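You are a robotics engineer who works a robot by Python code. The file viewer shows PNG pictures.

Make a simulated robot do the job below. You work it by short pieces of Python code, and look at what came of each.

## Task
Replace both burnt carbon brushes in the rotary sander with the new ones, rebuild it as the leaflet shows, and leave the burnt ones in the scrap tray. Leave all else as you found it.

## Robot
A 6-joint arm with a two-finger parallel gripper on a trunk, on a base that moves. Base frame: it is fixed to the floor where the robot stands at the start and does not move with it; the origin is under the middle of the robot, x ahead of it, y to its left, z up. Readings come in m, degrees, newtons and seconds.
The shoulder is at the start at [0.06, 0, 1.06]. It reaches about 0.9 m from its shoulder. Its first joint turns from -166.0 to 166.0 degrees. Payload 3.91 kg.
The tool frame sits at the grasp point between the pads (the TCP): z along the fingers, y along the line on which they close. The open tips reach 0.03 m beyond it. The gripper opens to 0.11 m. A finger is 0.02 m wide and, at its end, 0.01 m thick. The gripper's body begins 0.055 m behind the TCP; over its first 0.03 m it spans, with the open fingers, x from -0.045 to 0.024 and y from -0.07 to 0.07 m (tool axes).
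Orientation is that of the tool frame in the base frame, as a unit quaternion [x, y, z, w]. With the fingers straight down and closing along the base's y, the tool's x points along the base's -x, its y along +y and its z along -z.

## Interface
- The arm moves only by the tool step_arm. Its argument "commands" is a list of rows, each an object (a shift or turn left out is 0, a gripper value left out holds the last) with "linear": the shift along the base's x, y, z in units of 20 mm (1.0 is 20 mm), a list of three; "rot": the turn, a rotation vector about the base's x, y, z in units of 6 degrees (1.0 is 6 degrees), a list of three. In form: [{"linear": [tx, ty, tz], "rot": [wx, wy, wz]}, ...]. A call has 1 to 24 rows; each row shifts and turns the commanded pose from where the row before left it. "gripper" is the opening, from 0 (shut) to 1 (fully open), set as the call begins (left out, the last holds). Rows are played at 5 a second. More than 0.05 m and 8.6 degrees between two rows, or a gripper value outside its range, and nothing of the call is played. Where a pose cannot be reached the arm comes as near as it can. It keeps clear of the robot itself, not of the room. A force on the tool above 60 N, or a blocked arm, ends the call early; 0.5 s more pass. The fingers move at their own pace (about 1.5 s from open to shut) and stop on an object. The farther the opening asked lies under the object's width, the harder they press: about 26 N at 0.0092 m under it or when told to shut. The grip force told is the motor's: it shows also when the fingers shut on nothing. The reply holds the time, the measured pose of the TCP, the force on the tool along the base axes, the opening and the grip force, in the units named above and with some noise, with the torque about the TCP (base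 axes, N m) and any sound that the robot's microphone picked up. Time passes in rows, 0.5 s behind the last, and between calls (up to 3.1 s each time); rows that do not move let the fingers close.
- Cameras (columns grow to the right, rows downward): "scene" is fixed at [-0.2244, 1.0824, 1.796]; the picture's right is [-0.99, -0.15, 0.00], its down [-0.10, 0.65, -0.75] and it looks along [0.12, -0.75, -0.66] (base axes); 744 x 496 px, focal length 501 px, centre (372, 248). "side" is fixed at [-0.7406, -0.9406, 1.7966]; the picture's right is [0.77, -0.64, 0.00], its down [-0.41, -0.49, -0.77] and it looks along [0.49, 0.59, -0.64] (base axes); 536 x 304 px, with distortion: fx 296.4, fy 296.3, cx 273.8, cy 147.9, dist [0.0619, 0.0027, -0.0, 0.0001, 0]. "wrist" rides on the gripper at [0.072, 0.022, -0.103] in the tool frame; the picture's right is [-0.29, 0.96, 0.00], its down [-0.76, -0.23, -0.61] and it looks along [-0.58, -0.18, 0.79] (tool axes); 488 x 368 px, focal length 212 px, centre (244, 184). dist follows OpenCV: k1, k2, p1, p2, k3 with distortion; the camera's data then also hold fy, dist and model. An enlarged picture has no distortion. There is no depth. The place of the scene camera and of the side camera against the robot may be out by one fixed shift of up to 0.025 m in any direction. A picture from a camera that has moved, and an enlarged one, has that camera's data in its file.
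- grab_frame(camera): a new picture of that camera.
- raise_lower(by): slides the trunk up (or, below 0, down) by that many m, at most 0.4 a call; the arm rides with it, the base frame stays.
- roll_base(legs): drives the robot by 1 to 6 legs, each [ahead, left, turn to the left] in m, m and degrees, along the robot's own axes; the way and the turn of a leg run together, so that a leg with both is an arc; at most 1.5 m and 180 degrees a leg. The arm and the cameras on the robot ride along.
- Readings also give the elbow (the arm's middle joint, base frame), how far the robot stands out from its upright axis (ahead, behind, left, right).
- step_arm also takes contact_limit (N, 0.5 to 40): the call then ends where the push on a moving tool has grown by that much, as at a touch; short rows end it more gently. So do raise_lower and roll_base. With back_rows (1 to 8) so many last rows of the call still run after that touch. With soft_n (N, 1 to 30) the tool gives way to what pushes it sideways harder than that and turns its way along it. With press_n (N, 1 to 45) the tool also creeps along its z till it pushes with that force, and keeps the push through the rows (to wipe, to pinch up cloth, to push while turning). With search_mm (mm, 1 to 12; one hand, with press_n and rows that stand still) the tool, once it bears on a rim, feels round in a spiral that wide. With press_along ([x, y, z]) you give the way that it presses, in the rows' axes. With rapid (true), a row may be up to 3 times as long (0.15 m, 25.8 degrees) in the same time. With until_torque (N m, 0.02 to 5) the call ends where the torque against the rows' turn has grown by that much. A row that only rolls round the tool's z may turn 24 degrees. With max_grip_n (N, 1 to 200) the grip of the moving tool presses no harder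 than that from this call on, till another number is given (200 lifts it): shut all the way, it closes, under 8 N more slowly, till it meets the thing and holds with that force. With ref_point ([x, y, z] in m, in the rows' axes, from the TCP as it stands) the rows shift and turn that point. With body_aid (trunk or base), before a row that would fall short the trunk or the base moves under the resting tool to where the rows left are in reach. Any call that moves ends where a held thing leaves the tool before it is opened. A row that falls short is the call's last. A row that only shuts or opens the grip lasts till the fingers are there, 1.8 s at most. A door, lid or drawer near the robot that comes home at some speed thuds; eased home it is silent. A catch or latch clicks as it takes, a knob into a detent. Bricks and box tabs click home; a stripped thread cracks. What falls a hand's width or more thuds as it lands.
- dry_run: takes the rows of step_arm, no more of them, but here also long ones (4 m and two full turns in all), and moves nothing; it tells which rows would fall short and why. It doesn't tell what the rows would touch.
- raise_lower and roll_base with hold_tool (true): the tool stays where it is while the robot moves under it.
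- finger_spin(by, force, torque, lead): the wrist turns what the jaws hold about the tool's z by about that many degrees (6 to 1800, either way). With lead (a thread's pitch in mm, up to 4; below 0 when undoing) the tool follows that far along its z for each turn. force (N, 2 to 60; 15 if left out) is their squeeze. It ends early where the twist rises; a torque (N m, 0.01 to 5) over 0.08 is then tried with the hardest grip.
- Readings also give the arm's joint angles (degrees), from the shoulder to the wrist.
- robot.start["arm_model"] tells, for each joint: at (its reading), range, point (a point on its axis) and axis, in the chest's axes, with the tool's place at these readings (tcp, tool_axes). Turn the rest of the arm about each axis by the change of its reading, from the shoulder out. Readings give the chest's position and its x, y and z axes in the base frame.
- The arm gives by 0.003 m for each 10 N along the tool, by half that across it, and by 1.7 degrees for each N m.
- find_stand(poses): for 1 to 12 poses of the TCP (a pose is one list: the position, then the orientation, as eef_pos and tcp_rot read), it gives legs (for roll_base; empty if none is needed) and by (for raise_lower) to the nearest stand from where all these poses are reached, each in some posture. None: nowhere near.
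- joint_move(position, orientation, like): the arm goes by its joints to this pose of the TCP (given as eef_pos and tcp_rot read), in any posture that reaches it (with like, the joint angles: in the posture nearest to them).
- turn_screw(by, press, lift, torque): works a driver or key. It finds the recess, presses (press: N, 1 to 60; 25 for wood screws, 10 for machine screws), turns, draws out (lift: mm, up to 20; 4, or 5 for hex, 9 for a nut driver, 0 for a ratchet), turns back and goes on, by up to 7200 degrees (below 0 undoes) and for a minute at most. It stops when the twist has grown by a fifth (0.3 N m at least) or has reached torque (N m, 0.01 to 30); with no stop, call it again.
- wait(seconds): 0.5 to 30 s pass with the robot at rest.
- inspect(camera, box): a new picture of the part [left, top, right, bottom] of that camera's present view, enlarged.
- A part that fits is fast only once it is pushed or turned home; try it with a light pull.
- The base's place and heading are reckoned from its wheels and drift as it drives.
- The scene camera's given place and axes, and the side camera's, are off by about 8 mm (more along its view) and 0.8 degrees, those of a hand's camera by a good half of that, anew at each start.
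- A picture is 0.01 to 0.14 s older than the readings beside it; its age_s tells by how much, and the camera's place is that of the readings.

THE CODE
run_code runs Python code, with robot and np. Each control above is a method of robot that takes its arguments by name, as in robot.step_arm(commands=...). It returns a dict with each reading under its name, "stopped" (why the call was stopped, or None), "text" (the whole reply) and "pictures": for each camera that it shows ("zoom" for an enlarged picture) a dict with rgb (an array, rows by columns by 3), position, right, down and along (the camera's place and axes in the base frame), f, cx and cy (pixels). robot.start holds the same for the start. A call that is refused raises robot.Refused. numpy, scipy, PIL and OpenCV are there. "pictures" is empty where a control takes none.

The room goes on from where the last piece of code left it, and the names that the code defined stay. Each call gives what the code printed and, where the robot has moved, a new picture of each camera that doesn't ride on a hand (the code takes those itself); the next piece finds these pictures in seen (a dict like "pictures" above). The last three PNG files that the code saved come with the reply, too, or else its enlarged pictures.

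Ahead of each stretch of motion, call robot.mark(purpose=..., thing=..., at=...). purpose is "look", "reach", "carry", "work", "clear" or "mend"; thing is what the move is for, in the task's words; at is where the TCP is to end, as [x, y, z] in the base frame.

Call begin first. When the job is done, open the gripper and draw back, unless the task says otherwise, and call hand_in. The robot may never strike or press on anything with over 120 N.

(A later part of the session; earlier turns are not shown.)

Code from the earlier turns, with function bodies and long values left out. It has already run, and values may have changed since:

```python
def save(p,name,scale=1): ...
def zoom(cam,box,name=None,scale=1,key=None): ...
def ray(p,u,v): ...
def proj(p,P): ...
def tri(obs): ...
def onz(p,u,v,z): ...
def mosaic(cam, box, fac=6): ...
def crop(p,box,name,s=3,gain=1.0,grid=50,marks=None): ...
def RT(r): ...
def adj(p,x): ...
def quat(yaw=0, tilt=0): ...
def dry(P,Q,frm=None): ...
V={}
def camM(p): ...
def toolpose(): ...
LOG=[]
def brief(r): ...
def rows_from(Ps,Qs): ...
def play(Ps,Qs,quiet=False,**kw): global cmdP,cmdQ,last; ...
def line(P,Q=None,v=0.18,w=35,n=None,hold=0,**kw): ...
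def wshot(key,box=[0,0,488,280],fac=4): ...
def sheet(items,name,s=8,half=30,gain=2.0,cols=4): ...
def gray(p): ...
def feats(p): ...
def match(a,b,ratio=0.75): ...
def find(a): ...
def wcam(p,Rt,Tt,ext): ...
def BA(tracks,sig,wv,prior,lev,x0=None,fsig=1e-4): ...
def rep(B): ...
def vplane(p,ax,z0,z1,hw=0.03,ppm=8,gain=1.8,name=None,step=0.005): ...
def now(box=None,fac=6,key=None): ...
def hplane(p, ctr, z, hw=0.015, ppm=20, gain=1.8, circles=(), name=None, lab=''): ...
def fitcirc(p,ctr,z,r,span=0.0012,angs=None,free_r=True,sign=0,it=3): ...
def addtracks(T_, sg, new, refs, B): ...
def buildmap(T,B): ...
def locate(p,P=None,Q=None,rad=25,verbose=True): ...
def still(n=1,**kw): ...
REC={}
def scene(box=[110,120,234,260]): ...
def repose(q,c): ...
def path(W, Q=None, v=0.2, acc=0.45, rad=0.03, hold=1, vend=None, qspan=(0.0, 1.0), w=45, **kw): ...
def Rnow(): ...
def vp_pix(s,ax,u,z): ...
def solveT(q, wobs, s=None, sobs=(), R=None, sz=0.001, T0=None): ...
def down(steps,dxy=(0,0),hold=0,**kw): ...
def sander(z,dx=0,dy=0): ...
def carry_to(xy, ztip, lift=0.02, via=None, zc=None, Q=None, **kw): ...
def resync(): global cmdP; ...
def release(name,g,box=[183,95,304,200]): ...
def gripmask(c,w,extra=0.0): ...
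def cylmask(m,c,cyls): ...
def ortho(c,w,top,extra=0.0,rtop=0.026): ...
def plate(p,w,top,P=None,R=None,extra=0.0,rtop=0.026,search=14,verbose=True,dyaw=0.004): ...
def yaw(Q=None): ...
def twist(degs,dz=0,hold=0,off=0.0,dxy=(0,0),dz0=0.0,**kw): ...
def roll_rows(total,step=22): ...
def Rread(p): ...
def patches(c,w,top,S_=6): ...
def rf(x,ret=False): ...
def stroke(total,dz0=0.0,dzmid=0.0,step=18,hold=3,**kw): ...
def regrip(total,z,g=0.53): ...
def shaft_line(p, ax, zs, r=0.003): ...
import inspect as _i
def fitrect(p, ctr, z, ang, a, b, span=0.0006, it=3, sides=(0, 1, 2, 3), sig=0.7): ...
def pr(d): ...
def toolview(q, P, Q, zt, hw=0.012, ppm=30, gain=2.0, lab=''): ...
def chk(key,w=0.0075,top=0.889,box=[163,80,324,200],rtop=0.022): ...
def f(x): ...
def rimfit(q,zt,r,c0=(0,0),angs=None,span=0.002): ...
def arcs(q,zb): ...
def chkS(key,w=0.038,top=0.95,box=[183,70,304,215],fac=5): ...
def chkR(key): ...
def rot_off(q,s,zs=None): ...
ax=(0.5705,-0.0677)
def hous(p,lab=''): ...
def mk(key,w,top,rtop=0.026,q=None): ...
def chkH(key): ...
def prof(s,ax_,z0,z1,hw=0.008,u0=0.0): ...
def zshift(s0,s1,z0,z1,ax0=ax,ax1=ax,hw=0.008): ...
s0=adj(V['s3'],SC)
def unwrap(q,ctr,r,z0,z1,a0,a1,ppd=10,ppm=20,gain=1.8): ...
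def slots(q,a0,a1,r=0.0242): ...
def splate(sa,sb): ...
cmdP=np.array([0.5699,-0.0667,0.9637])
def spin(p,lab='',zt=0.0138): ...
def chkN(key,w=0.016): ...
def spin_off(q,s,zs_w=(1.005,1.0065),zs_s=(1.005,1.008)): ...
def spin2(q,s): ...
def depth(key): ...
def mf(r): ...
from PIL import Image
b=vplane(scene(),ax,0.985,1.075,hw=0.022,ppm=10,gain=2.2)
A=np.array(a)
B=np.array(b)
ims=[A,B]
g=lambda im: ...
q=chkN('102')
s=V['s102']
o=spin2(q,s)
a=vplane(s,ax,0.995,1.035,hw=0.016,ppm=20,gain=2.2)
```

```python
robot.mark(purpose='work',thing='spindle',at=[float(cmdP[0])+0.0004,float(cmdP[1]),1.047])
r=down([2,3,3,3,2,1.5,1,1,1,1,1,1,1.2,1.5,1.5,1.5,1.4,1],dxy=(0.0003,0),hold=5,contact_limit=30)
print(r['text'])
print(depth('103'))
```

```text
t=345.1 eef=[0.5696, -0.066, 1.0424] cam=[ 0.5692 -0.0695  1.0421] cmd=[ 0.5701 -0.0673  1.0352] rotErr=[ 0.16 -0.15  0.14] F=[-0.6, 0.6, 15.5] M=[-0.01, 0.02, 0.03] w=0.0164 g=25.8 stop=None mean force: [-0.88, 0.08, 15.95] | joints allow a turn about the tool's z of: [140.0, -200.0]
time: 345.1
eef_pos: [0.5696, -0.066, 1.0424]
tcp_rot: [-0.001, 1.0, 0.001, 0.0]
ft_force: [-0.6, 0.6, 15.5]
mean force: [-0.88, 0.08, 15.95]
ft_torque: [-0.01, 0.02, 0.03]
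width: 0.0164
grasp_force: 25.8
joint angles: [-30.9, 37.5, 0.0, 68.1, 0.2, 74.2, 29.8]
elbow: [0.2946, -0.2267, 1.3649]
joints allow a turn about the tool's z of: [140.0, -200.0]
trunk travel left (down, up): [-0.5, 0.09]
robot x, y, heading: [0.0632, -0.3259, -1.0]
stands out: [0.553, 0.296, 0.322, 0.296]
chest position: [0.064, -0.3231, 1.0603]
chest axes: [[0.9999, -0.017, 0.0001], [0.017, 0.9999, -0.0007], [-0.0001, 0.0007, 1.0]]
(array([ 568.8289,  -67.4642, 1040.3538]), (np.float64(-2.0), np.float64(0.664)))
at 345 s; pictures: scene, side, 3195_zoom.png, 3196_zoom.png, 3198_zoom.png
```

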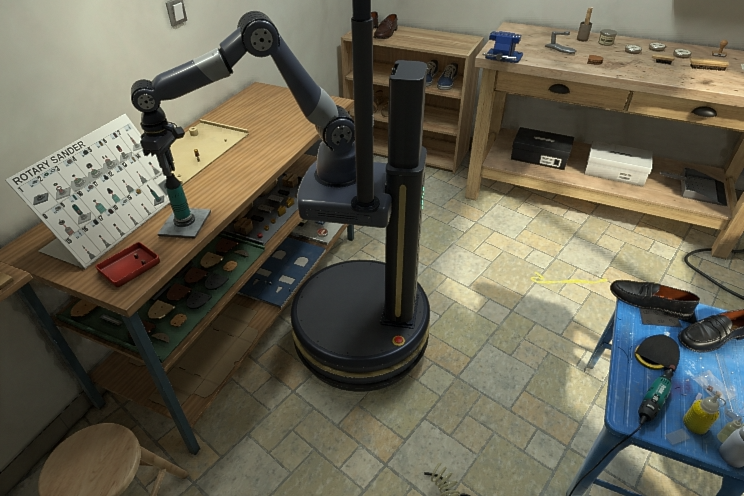

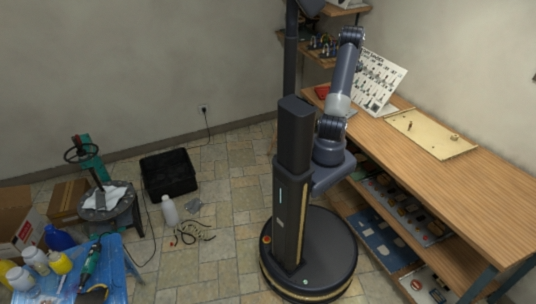

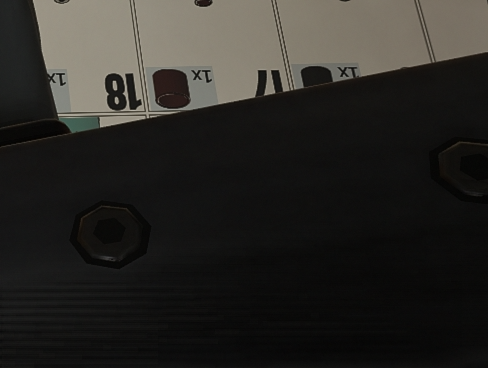

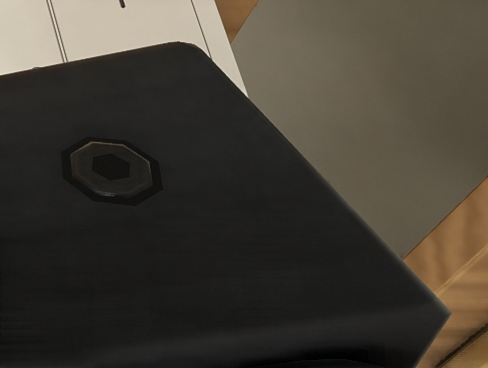

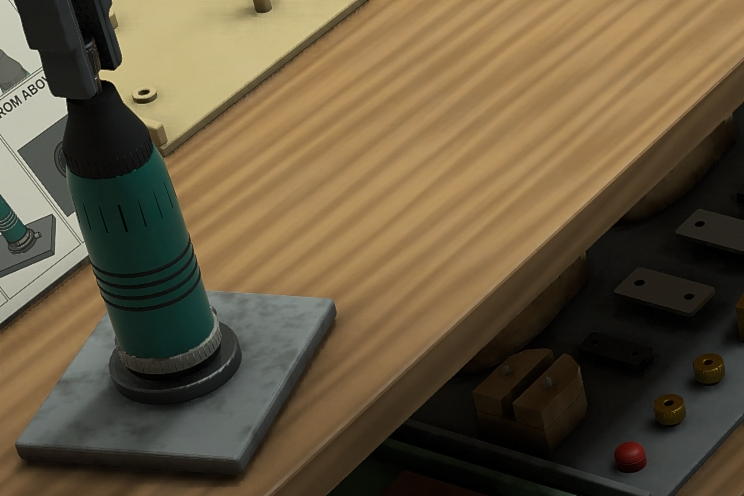

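```python
q=chkN('103'); s=V['s103']
ims=[vplane(s0,ax,0.985,1.05,hw=0.02,ppm=14,gain=2.2),vplane(V['s91'],ax,0.985,1.05,hw=0.02,ppm=14,gain=2.2),vplane(s,ax,0.985,1.05,hw=0.02,ppm=14,gain=2.2)]
Image.fromarray(np.hstack(ims)).save('/tmp/a.png')
Image.fromarray(np.hstack([g(V['q91']['rgb']),g(q['rgb'])])).save('/tmp/b.png')
```

```text
located [ 569.04  -67.47 1040.46] dev mm [-1.06 -0.17  5.25] deg [ 0.18 -0.11  0.03] inl 57 / 94 sd [0.24 0.13 0.18]
at 345 s; pictures: a.png, b.png
```

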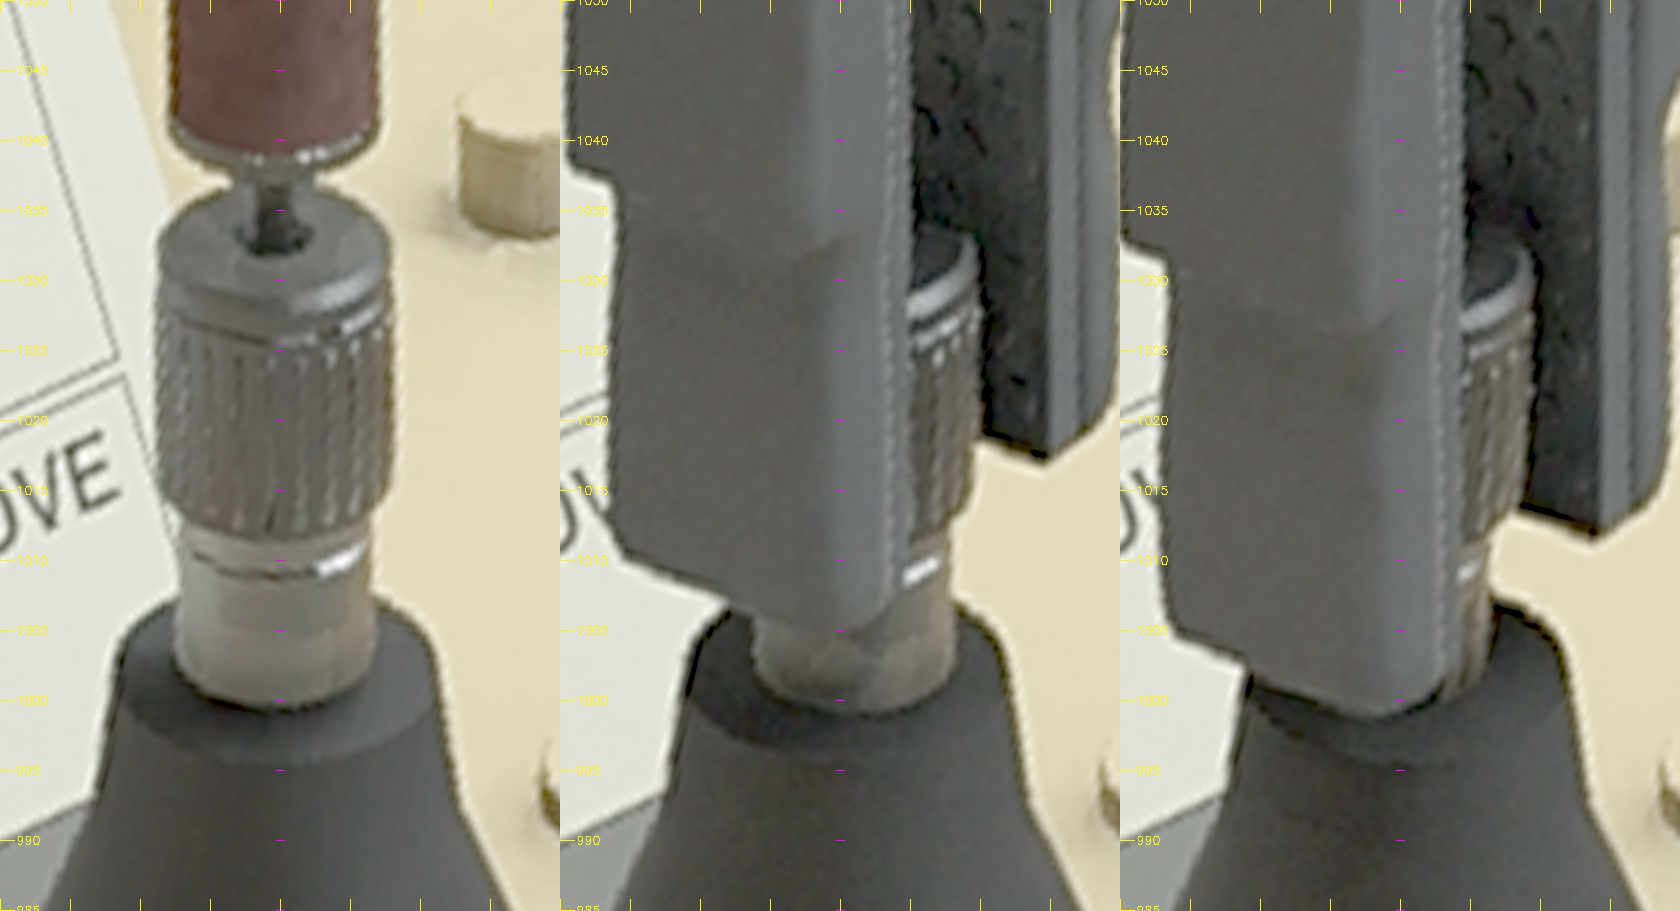

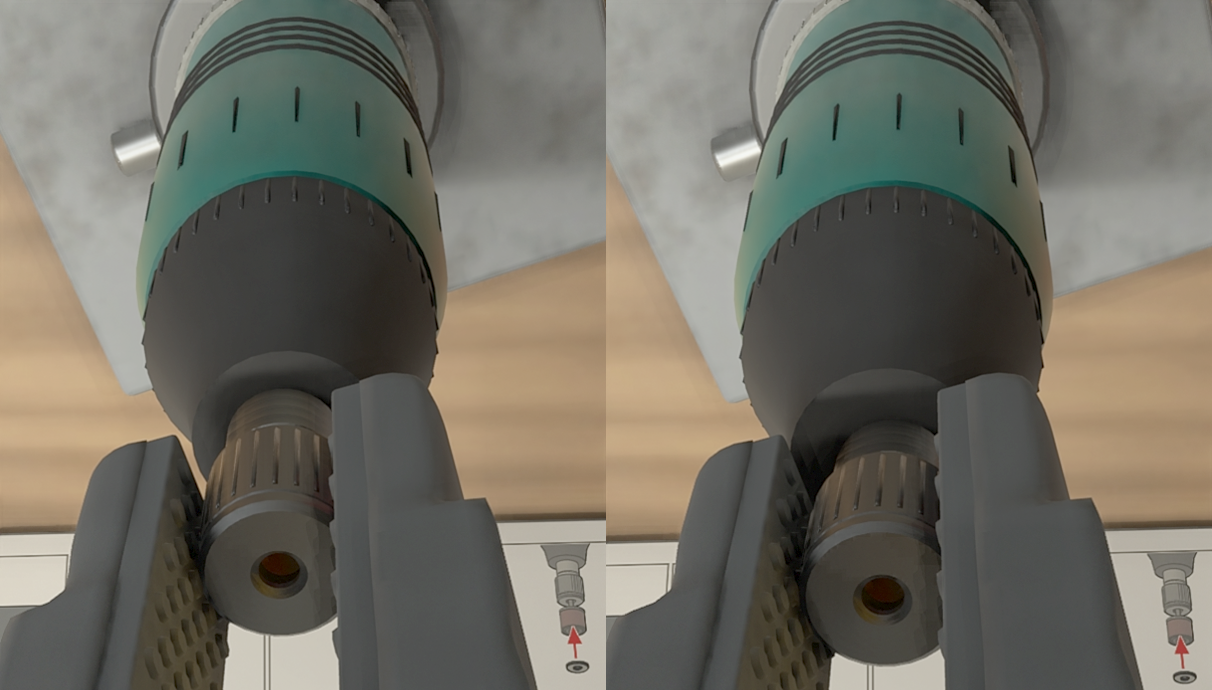

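```python
robot.mark(purpose='work',thing='spindle',at=[float(cmdP[0]),float(cmdP[1]),1.046])
r=down([-1.5,-2,-2,-1.5,-1,-1,-0.8,-0.7],hold=6)
print(depth('104'))
```

```text
t=348.0 eef=[0.5719, -0.0679, 1.0443] cam=[ 0.57   -0.068   1.0439] cmd=[ 0.5701 -0.0673  1.0457] rotErr=[0.02 0.34 0.1 ] F=[-2.6, -0.2, 0.3] M=[0.0, 0.08, 0.0] w=0.0164 g=26.4 stop=None mean force: [-2.7, 0.43, 0.3] | joints allow a turn about the tool's z of: [140.0, -200.0]
(array([ 570.0214,  -67.6849, 1042.7509]), (np.float64(-0.55), np.float64(0.817)))
at 348 s; pictures: scene, side, 3251_zoom.png, 3252_zoom.png, 3254_zoom.png
```

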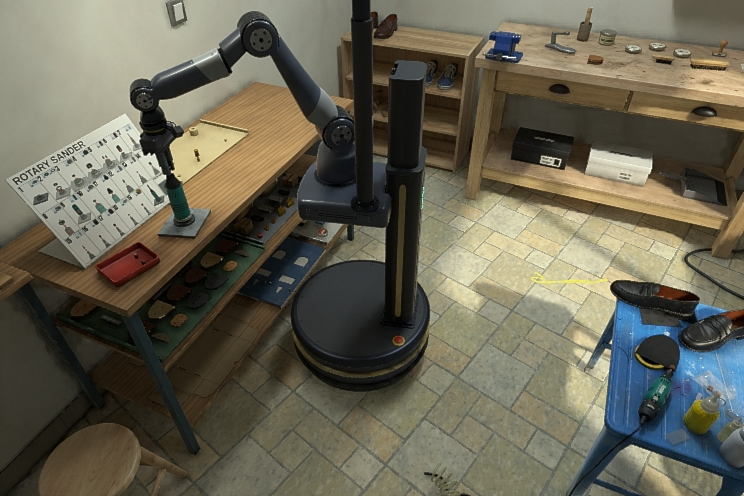

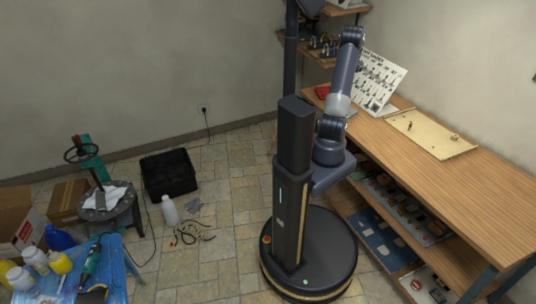

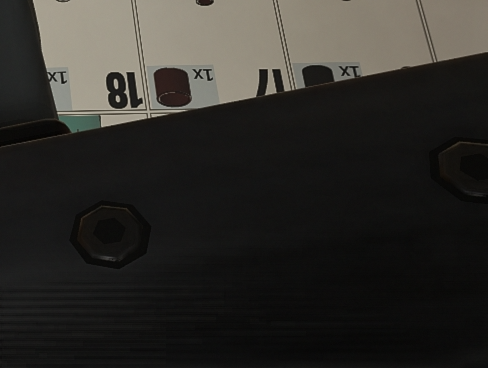

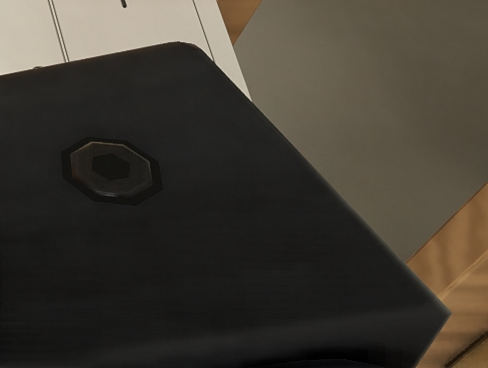

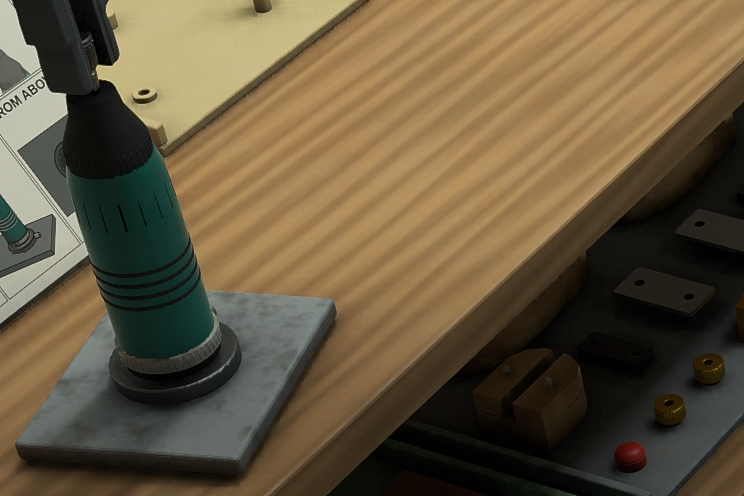

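```python
q=chkN('104'); s=V['s104']
ims=[vplane(s0,ax,0.985,1.05,hw=0.02,ppm=14,gain=2.2),vplane(V['s103'],ax,0.985,1.05,hw=0.02,ppm=14,gain=2.2),vplane(s,ax,0.985,1.05,hw=0.02,ppm=14,gain=2.2)]
Image.fromarray(np.hstack(ims)).save('/tmp/a.png')
Image.fromarray(np.hstack([g(V['q103']['rgb']),g(q['rgb'])])).save('/tmp/b.png')
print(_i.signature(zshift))
print(REC['cnut'] if not isinstance(REC['cnut'],dict) else {k:v for k,v in REC['cnut'].items() if k not in('img','rgb')})
for e in LOG[:40]:
    print(e['t'],np.round(e['T']*1000,1),np.round(e['cmd']*1000,1),e['F'])
```

```text
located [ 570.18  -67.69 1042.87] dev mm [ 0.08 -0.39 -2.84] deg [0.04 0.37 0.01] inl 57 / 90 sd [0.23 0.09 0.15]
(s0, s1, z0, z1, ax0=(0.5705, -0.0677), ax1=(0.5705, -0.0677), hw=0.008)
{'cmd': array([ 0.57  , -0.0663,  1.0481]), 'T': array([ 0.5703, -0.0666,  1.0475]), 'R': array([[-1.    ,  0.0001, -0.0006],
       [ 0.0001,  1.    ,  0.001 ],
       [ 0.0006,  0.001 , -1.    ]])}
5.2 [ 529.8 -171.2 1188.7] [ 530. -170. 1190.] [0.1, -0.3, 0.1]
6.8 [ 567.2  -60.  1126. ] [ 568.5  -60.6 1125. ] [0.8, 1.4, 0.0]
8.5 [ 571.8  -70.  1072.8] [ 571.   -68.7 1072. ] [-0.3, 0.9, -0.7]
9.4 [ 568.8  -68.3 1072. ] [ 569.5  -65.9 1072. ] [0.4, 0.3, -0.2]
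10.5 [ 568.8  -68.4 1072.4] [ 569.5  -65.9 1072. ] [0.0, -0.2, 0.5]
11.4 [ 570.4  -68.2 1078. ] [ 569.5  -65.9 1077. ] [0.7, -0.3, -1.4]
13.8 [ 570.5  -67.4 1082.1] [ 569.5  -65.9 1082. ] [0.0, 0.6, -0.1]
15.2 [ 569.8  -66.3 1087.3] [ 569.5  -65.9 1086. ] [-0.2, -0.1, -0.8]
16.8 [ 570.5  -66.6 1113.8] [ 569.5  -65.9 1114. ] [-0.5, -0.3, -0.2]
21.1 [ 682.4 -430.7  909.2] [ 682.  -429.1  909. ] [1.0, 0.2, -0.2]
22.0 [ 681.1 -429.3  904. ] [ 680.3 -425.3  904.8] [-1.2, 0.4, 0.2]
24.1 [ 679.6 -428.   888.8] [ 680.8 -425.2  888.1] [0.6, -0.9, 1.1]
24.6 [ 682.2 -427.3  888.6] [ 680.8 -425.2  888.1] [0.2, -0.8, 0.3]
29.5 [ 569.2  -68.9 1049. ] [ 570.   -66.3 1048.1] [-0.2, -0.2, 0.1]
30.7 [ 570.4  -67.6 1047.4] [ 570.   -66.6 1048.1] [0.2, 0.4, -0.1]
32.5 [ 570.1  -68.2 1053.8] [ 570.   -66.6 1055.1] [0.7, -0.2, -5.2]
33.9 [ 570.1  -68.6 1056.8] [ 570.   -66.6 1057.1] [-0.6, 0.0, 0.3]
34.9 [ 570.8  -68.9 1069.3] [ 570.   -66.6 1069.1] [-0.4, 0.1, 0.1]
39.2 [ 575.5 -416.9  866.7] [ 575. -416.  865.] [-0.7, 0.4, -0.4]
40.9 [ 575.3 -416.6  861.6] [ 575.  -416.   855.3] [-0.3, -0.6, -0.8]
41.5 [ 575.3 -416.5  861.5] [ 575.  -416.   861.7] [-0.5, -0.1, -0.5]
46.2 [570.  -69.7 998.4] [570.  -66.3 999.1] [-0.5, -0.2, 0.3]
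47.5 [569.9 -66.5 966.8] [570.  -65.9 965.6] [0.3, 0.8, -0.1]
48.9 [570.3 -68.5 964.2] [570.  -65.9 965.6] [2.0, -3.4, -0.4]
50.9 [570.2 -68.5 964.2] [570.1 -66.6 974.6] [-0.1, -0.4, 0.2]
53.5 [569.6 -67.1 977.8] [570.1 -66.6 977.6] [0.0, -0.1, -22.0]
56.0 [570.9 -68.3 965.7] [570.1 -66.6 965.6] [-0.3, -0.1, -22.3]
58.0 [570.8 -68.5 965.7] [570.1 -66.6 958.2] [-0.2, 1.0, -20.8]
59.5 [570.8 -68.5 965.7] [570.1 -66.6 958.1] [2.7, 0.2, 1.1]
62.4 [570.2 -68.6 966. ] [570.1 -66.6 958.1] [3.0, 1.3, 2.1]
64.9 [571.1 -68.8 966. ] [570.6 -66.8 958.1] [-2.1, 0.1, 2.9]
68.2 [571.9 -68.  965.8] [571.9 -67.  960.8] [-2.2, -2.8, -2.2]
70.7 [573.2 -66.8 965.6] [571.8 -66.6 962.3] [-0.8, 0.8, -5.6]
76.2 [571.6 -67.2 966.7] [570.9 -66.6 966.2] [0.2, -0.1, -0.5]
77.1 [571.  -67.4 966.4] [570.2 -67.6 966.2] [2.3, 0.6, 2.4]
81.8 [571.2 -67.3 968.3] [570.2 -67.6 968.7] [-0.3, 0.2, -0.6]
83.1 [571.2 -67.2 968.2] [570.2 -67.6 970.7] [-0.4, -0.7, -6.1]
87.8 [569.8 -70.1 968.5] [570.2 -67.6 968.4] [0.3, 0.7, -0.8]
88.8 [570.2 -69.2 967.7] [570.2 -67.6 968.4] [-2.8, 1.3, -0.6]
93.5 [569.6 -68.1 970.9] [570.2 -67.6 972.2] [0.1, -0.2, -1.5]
at 348 s; pictures: a.png, b.png
```

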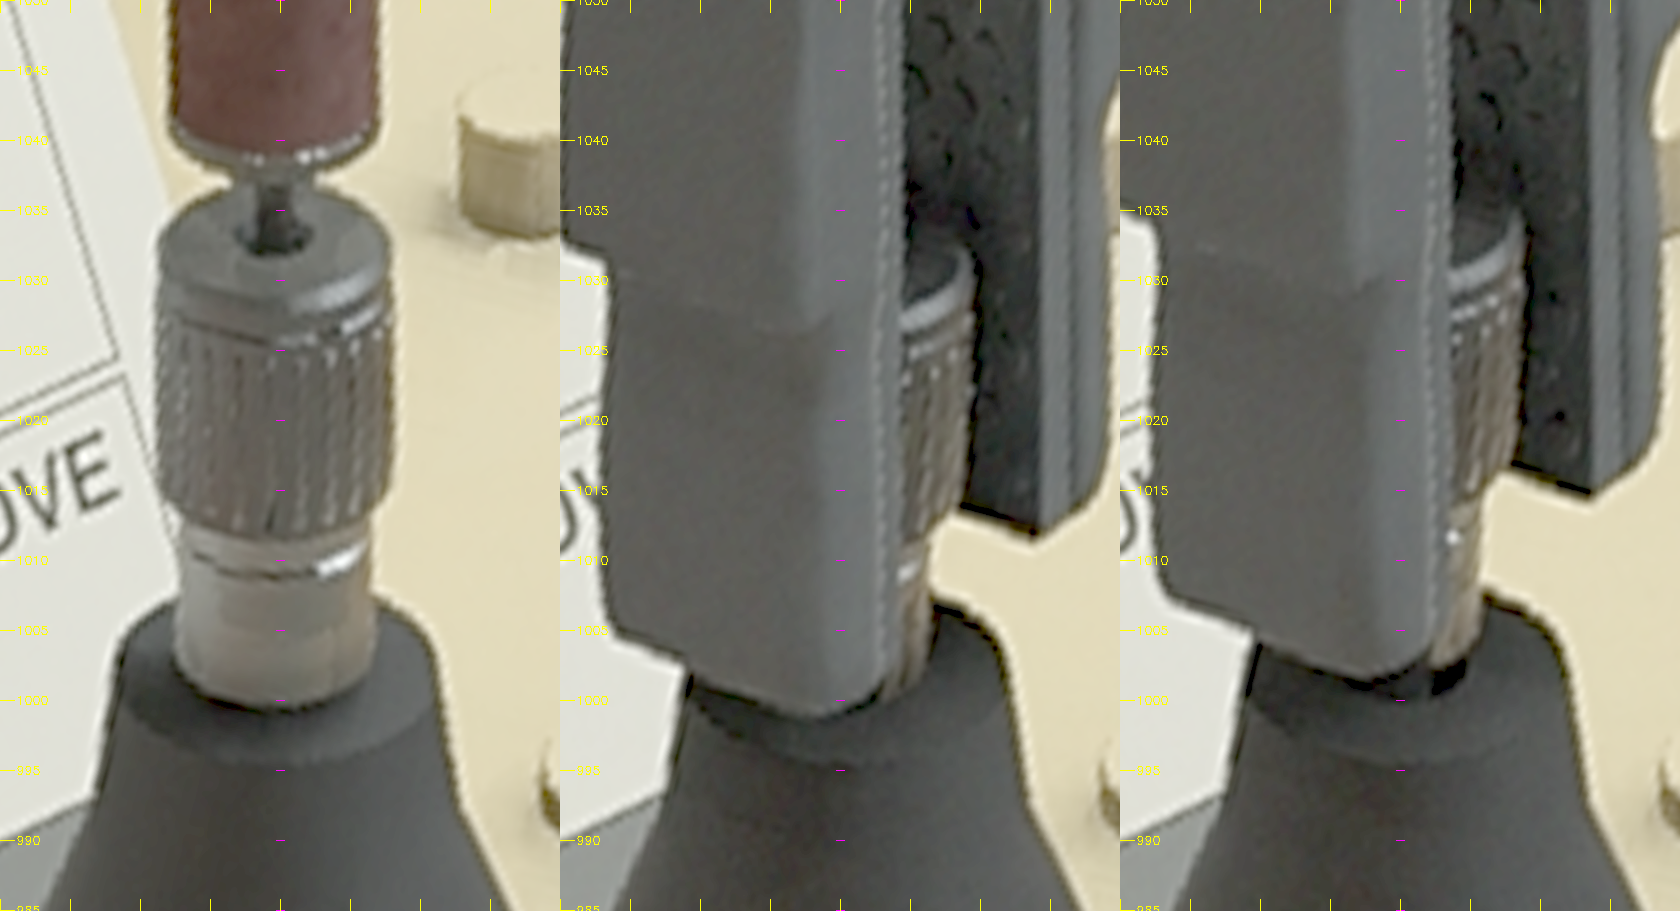

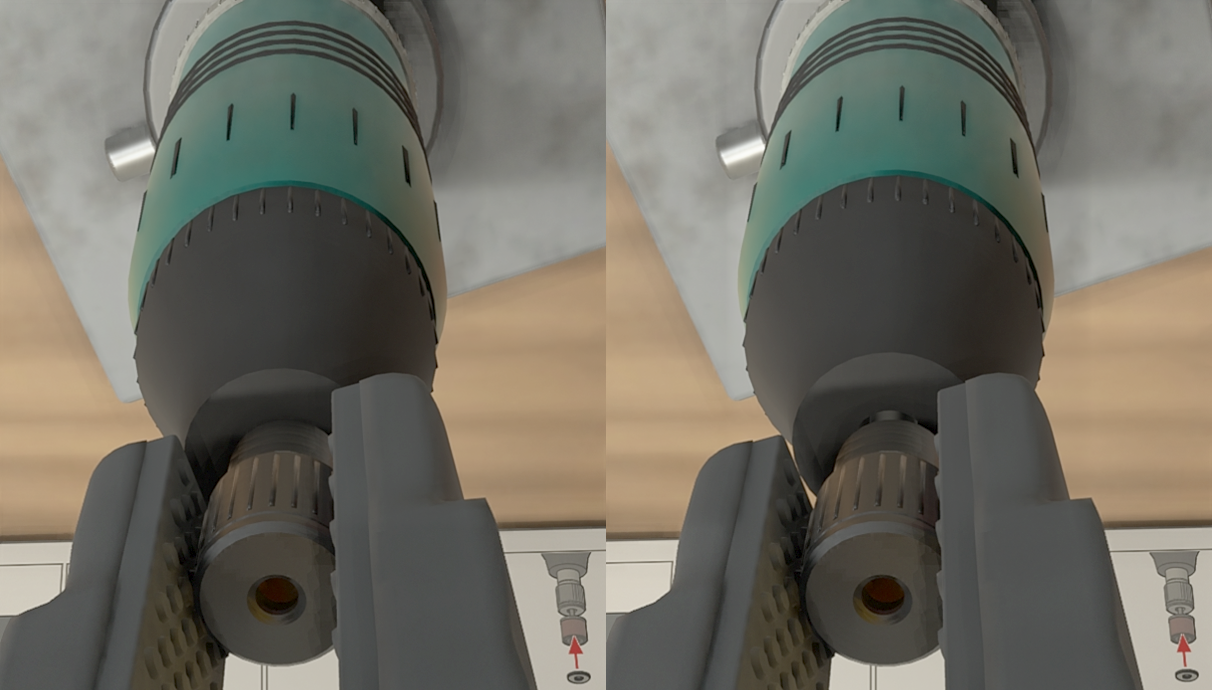

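```python
ks=['q90','q91','q92','q93','q94','q96','q102','q103','q104']
ims=[]
for k in ks:
    if k not in V: continue
    im=V[k]['rgb']
    cy=572 if k not in('q103','q104') else 597
    c=im[cy-50:cy+50,228:328].astype(float)
    c=np.clip(255*(c/255.)**0.5*1.3,0,255).astype(np.uint8)
    ims.append(np.array(Image.fromarray(c).resize((400,400),Image.BICUBIC)))
while len(ims)%3: ims.append(np.zeros_like(ims[0]))
Image.fromarray(np.vstack([np.hstack(ims[i:i+3]) for i in range(0,len(ims),3)])).save('/tmp/a.png')
print([k for k in ks if k in V])
r=robot.inspect(camera='scene',box=[50,150,170,250]) if False else None
lf=V['leaf']['rgb']
Image.fromarray(np.clip(255*(lf[280:620,600:1000]/255.)**0.7,0,255).astype(np.uint8)).resize((1600,1360),Image.BICUBIC).save('/tmp/b.png')
```

```text
['q90', 'q91', 'q92', 'q93', 'q94', 'q96', 'q102', 'q103', 'q104']
at 348 s; pictures: a.png, b.png
```

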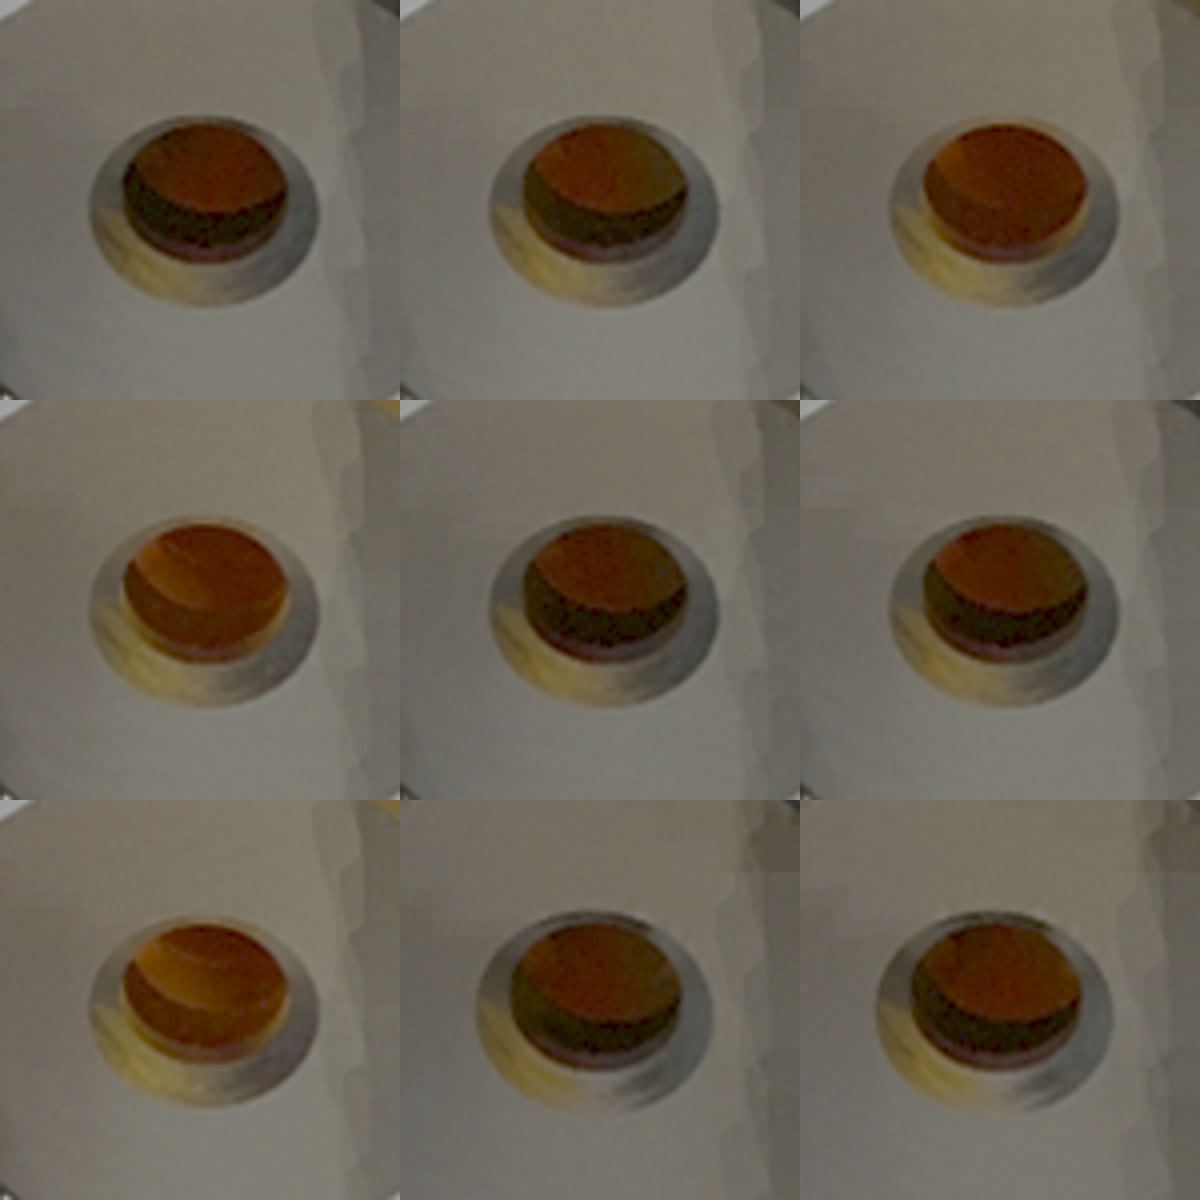

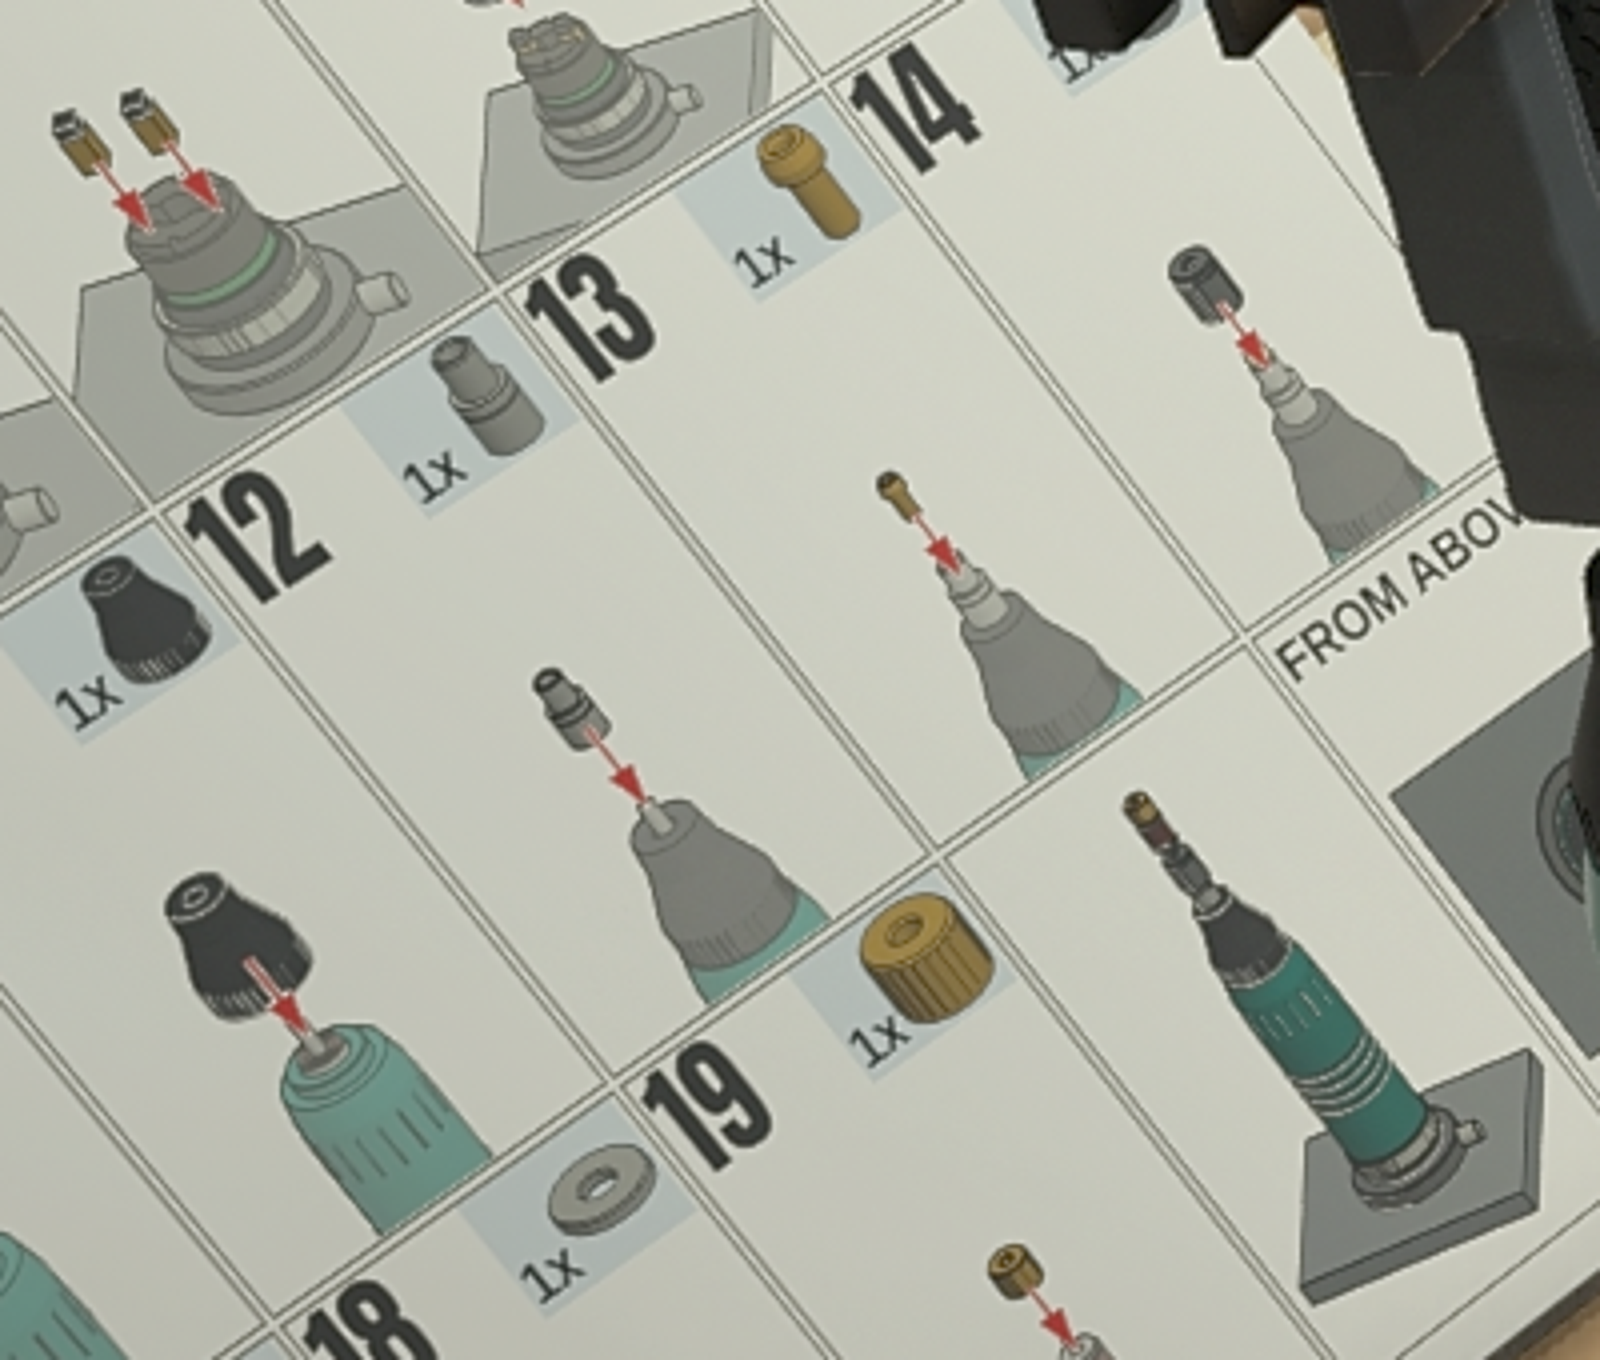

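```python
robot.mark(purpose='work',thing='spindle',at=[float(cmdP[0])-0.0012,float(cmdP[1]),float(cmdP[2])])
r=down([0],dxy=(-0.0012,0.0002),hold=7)
print(depth('105'))
```

```text
t=349.7 eef=[0.5715, -0.068, 1.0446] cam=[ 0.5702 -0.0687  1.0447] cmd=[ 0.5689 -0.0671  1.0457] rotErr=[-0.1   0.15  0.16] F=[0.0, 0.5, 0.0] M=[0.01, -0.01, -0.01] w=0.0164 g=25.9 stop=None mean force: [-0.48, 0.02, -0.46] | joints allow a turn about the tool's z of: [140.0, -200.0]
(array([ 569.5395,  -67.8369, 1042.93  ]), (np.float64(-1.85), np.float64(0.675)))
at 350 s; pictures: scene, side, 3307_zoom.png, 3308_zoom.png, 3310_zoom.png
```

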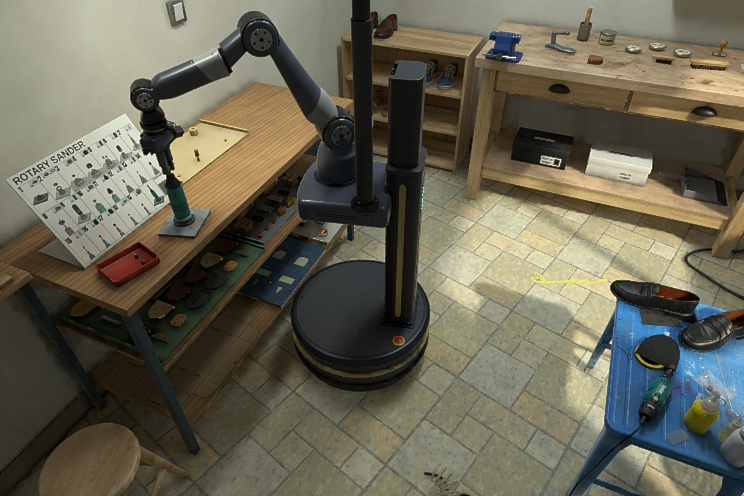

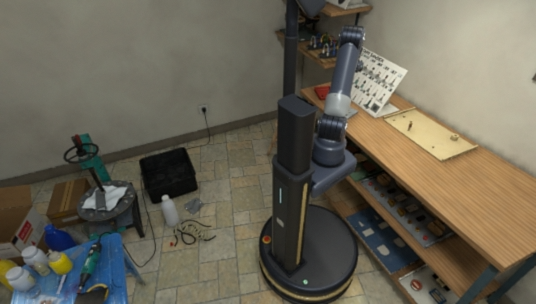

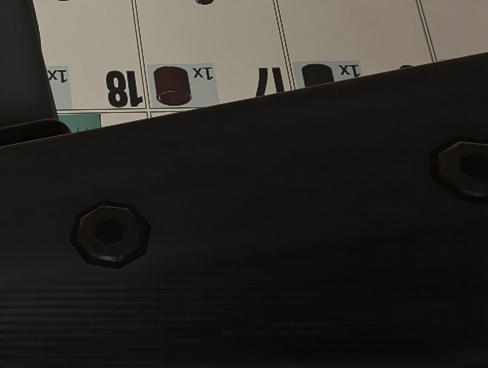

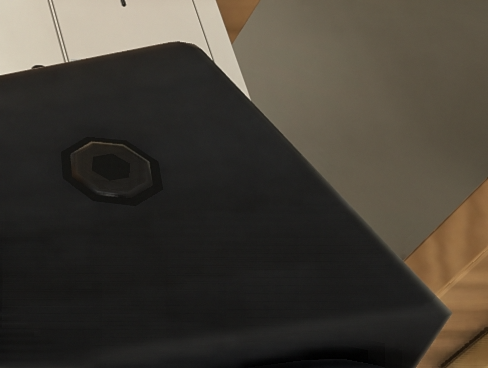

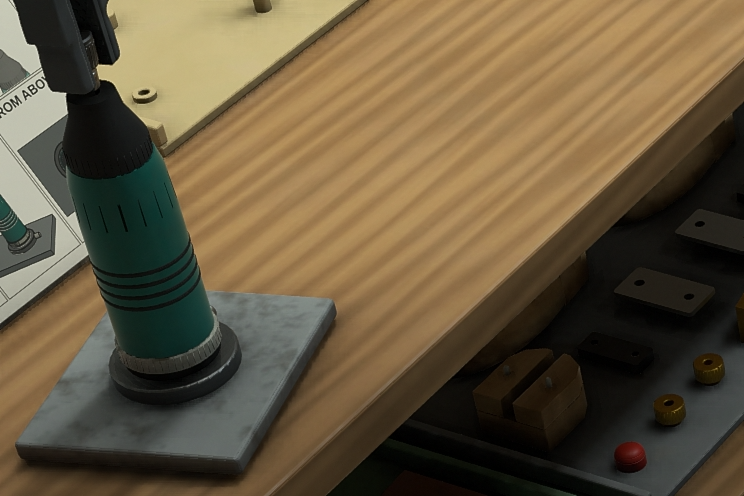

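```python
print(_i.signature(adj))
keys=[k for k in V if k.startswith('s') and k!='sall']
print(keys)
def show(keys,z0=0.995,z1=1.022,name='/tmp/a.png',per=6):
    ims=[]
    for k in keys:
        p=V[k]
        try:
            im=vplane(p,ax,z0,z1,hw=0.014,ppm=11,gain=2.2).copy()
        except Exception as e:
            print(k,e); continue
        import cv2
        cv2.putText(im,k,(60,im.shape[0]-10),cv2.FONT_HERSHEY_SIMPLEX,0.8,(0,255,0),2)
        ims.append(im)
    while len(ims)%per: ims.append(np.zeros_like(ims[0]))
    Image.fromarray(np.vstack([np.hstack(ims[i:i+per]) for i in range(0,len(ims),per)])).save(name)
show(['s4','s8','s84','s85','s86','s87','s88','s89','s90','s91','s92','s93','s94','s95_0','s95_1','s96_0','s96','s97','s98','s102','s103','s104','s105'])
```

```text
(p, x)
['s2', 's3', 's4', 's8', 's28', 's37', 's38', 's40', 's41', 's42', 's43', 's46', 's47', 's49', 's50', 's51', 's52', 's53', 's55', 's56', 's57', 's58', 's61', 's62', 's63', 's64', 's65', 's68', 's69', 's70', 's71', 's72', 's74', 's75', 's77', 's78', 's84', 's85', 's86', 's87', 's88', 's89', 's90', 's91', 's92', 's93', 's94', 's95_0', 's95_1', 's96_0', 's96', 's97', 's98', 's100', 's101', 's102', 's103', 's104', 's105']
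at 350 s; pictures: a.png
```

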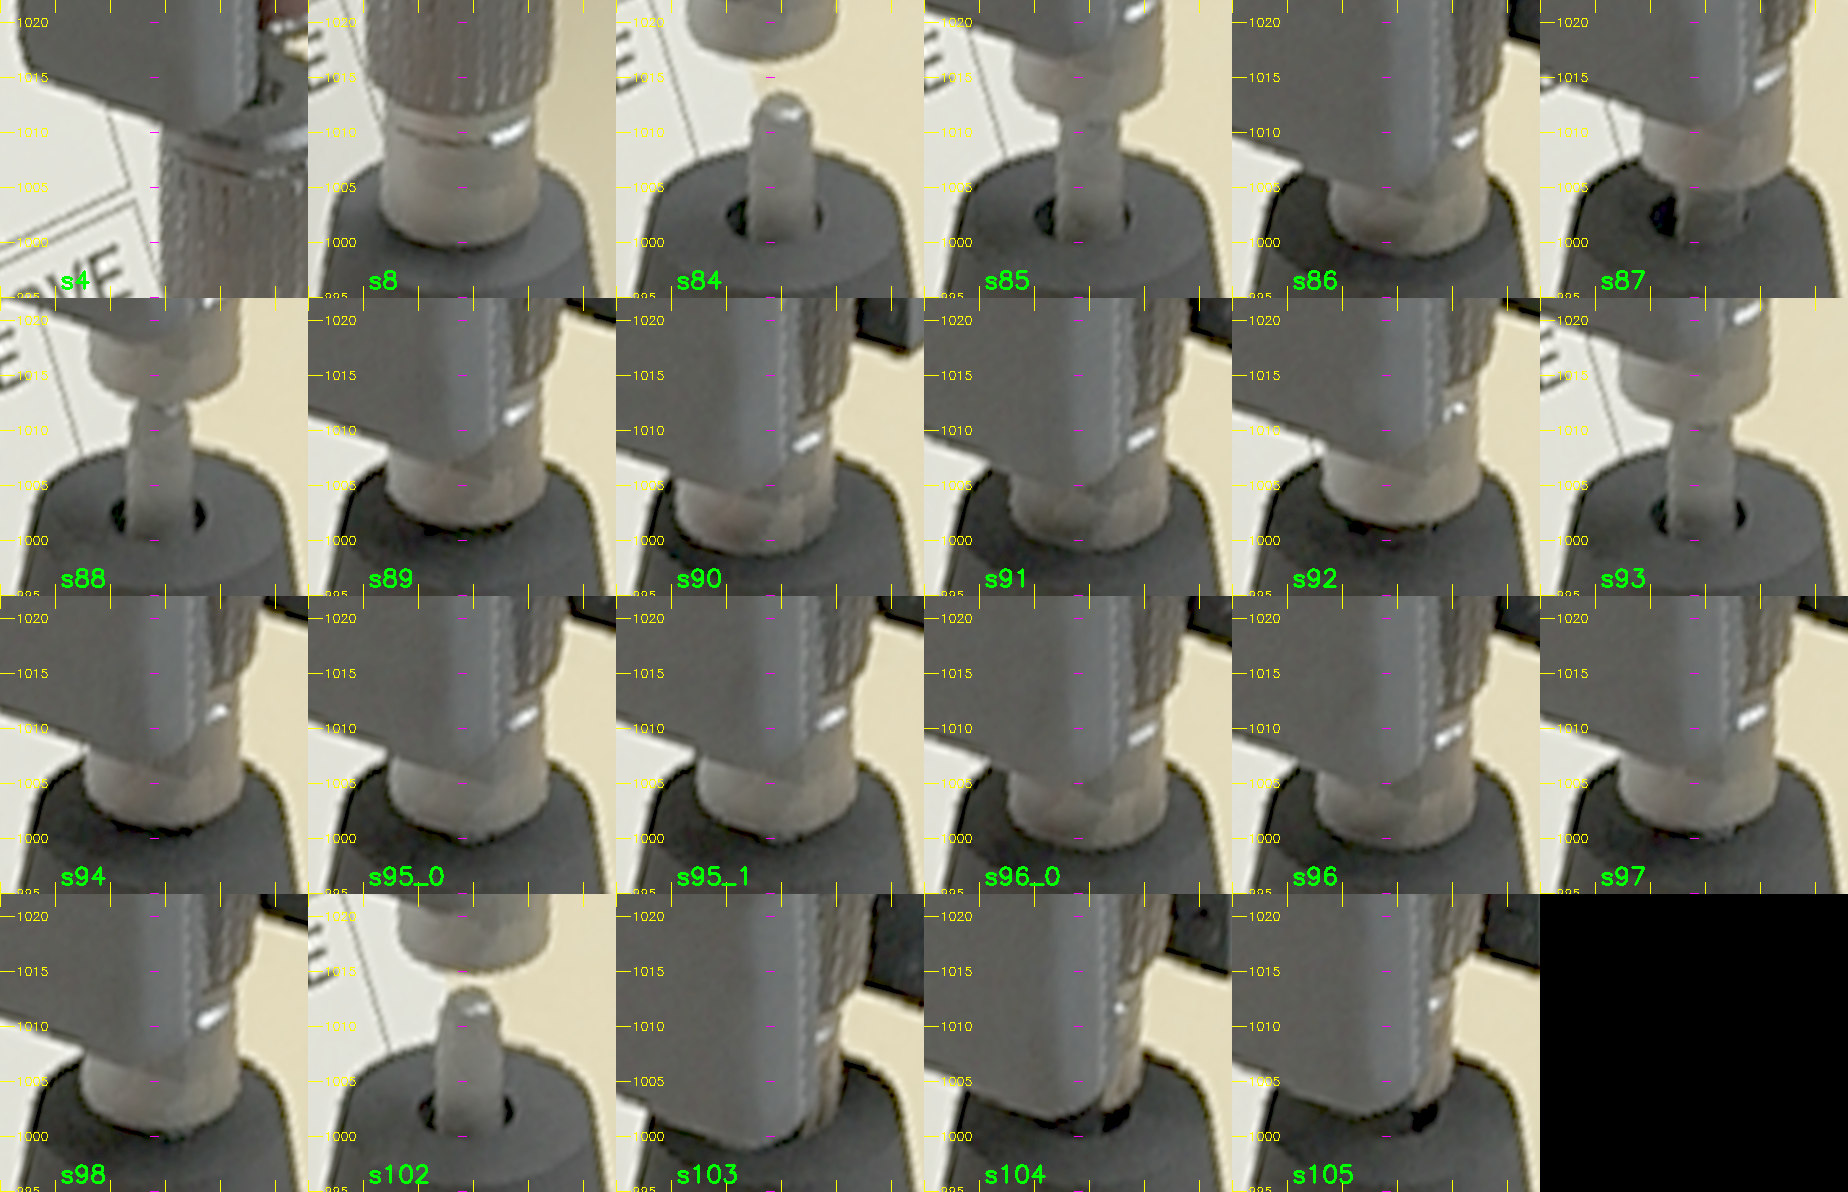

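```python
robot.mark(purpose='mend',thing='spindle',at=[float(cmdP[0])-0.0008,float(cmdP[1]),float(cmdP[2])+0.0115])
r=down([-2,-4,-3.5,-2],dxy=(-0.0008,0.0002),hold=1)
print(depth('106'))
show(['s102','s105','s106'],z0=0.995,z1=1.05,per=3)
```

```text
t=351.0 eef=[0.5666, -0.0673, 1.0544] cam=[ 0.5678 -0.0687  1.0551] cmd=[ 0.5681 -0.0669  1.0572] rotErr=[0.04 0.13 0.09] F=[-0.1, -0.7, -0.1] M=[0.0, -0.04, 0.02] w=0.0164 g=26.1 stop=None joints allow a turn about the tool's z of: [140.0, -200.0]
(array([ 567.5363,  -66.8366, 1053.8241]), (np.float64(-2.0), np.float64(0.561)))
at 351 s; pictures: scene, side, a.png
```

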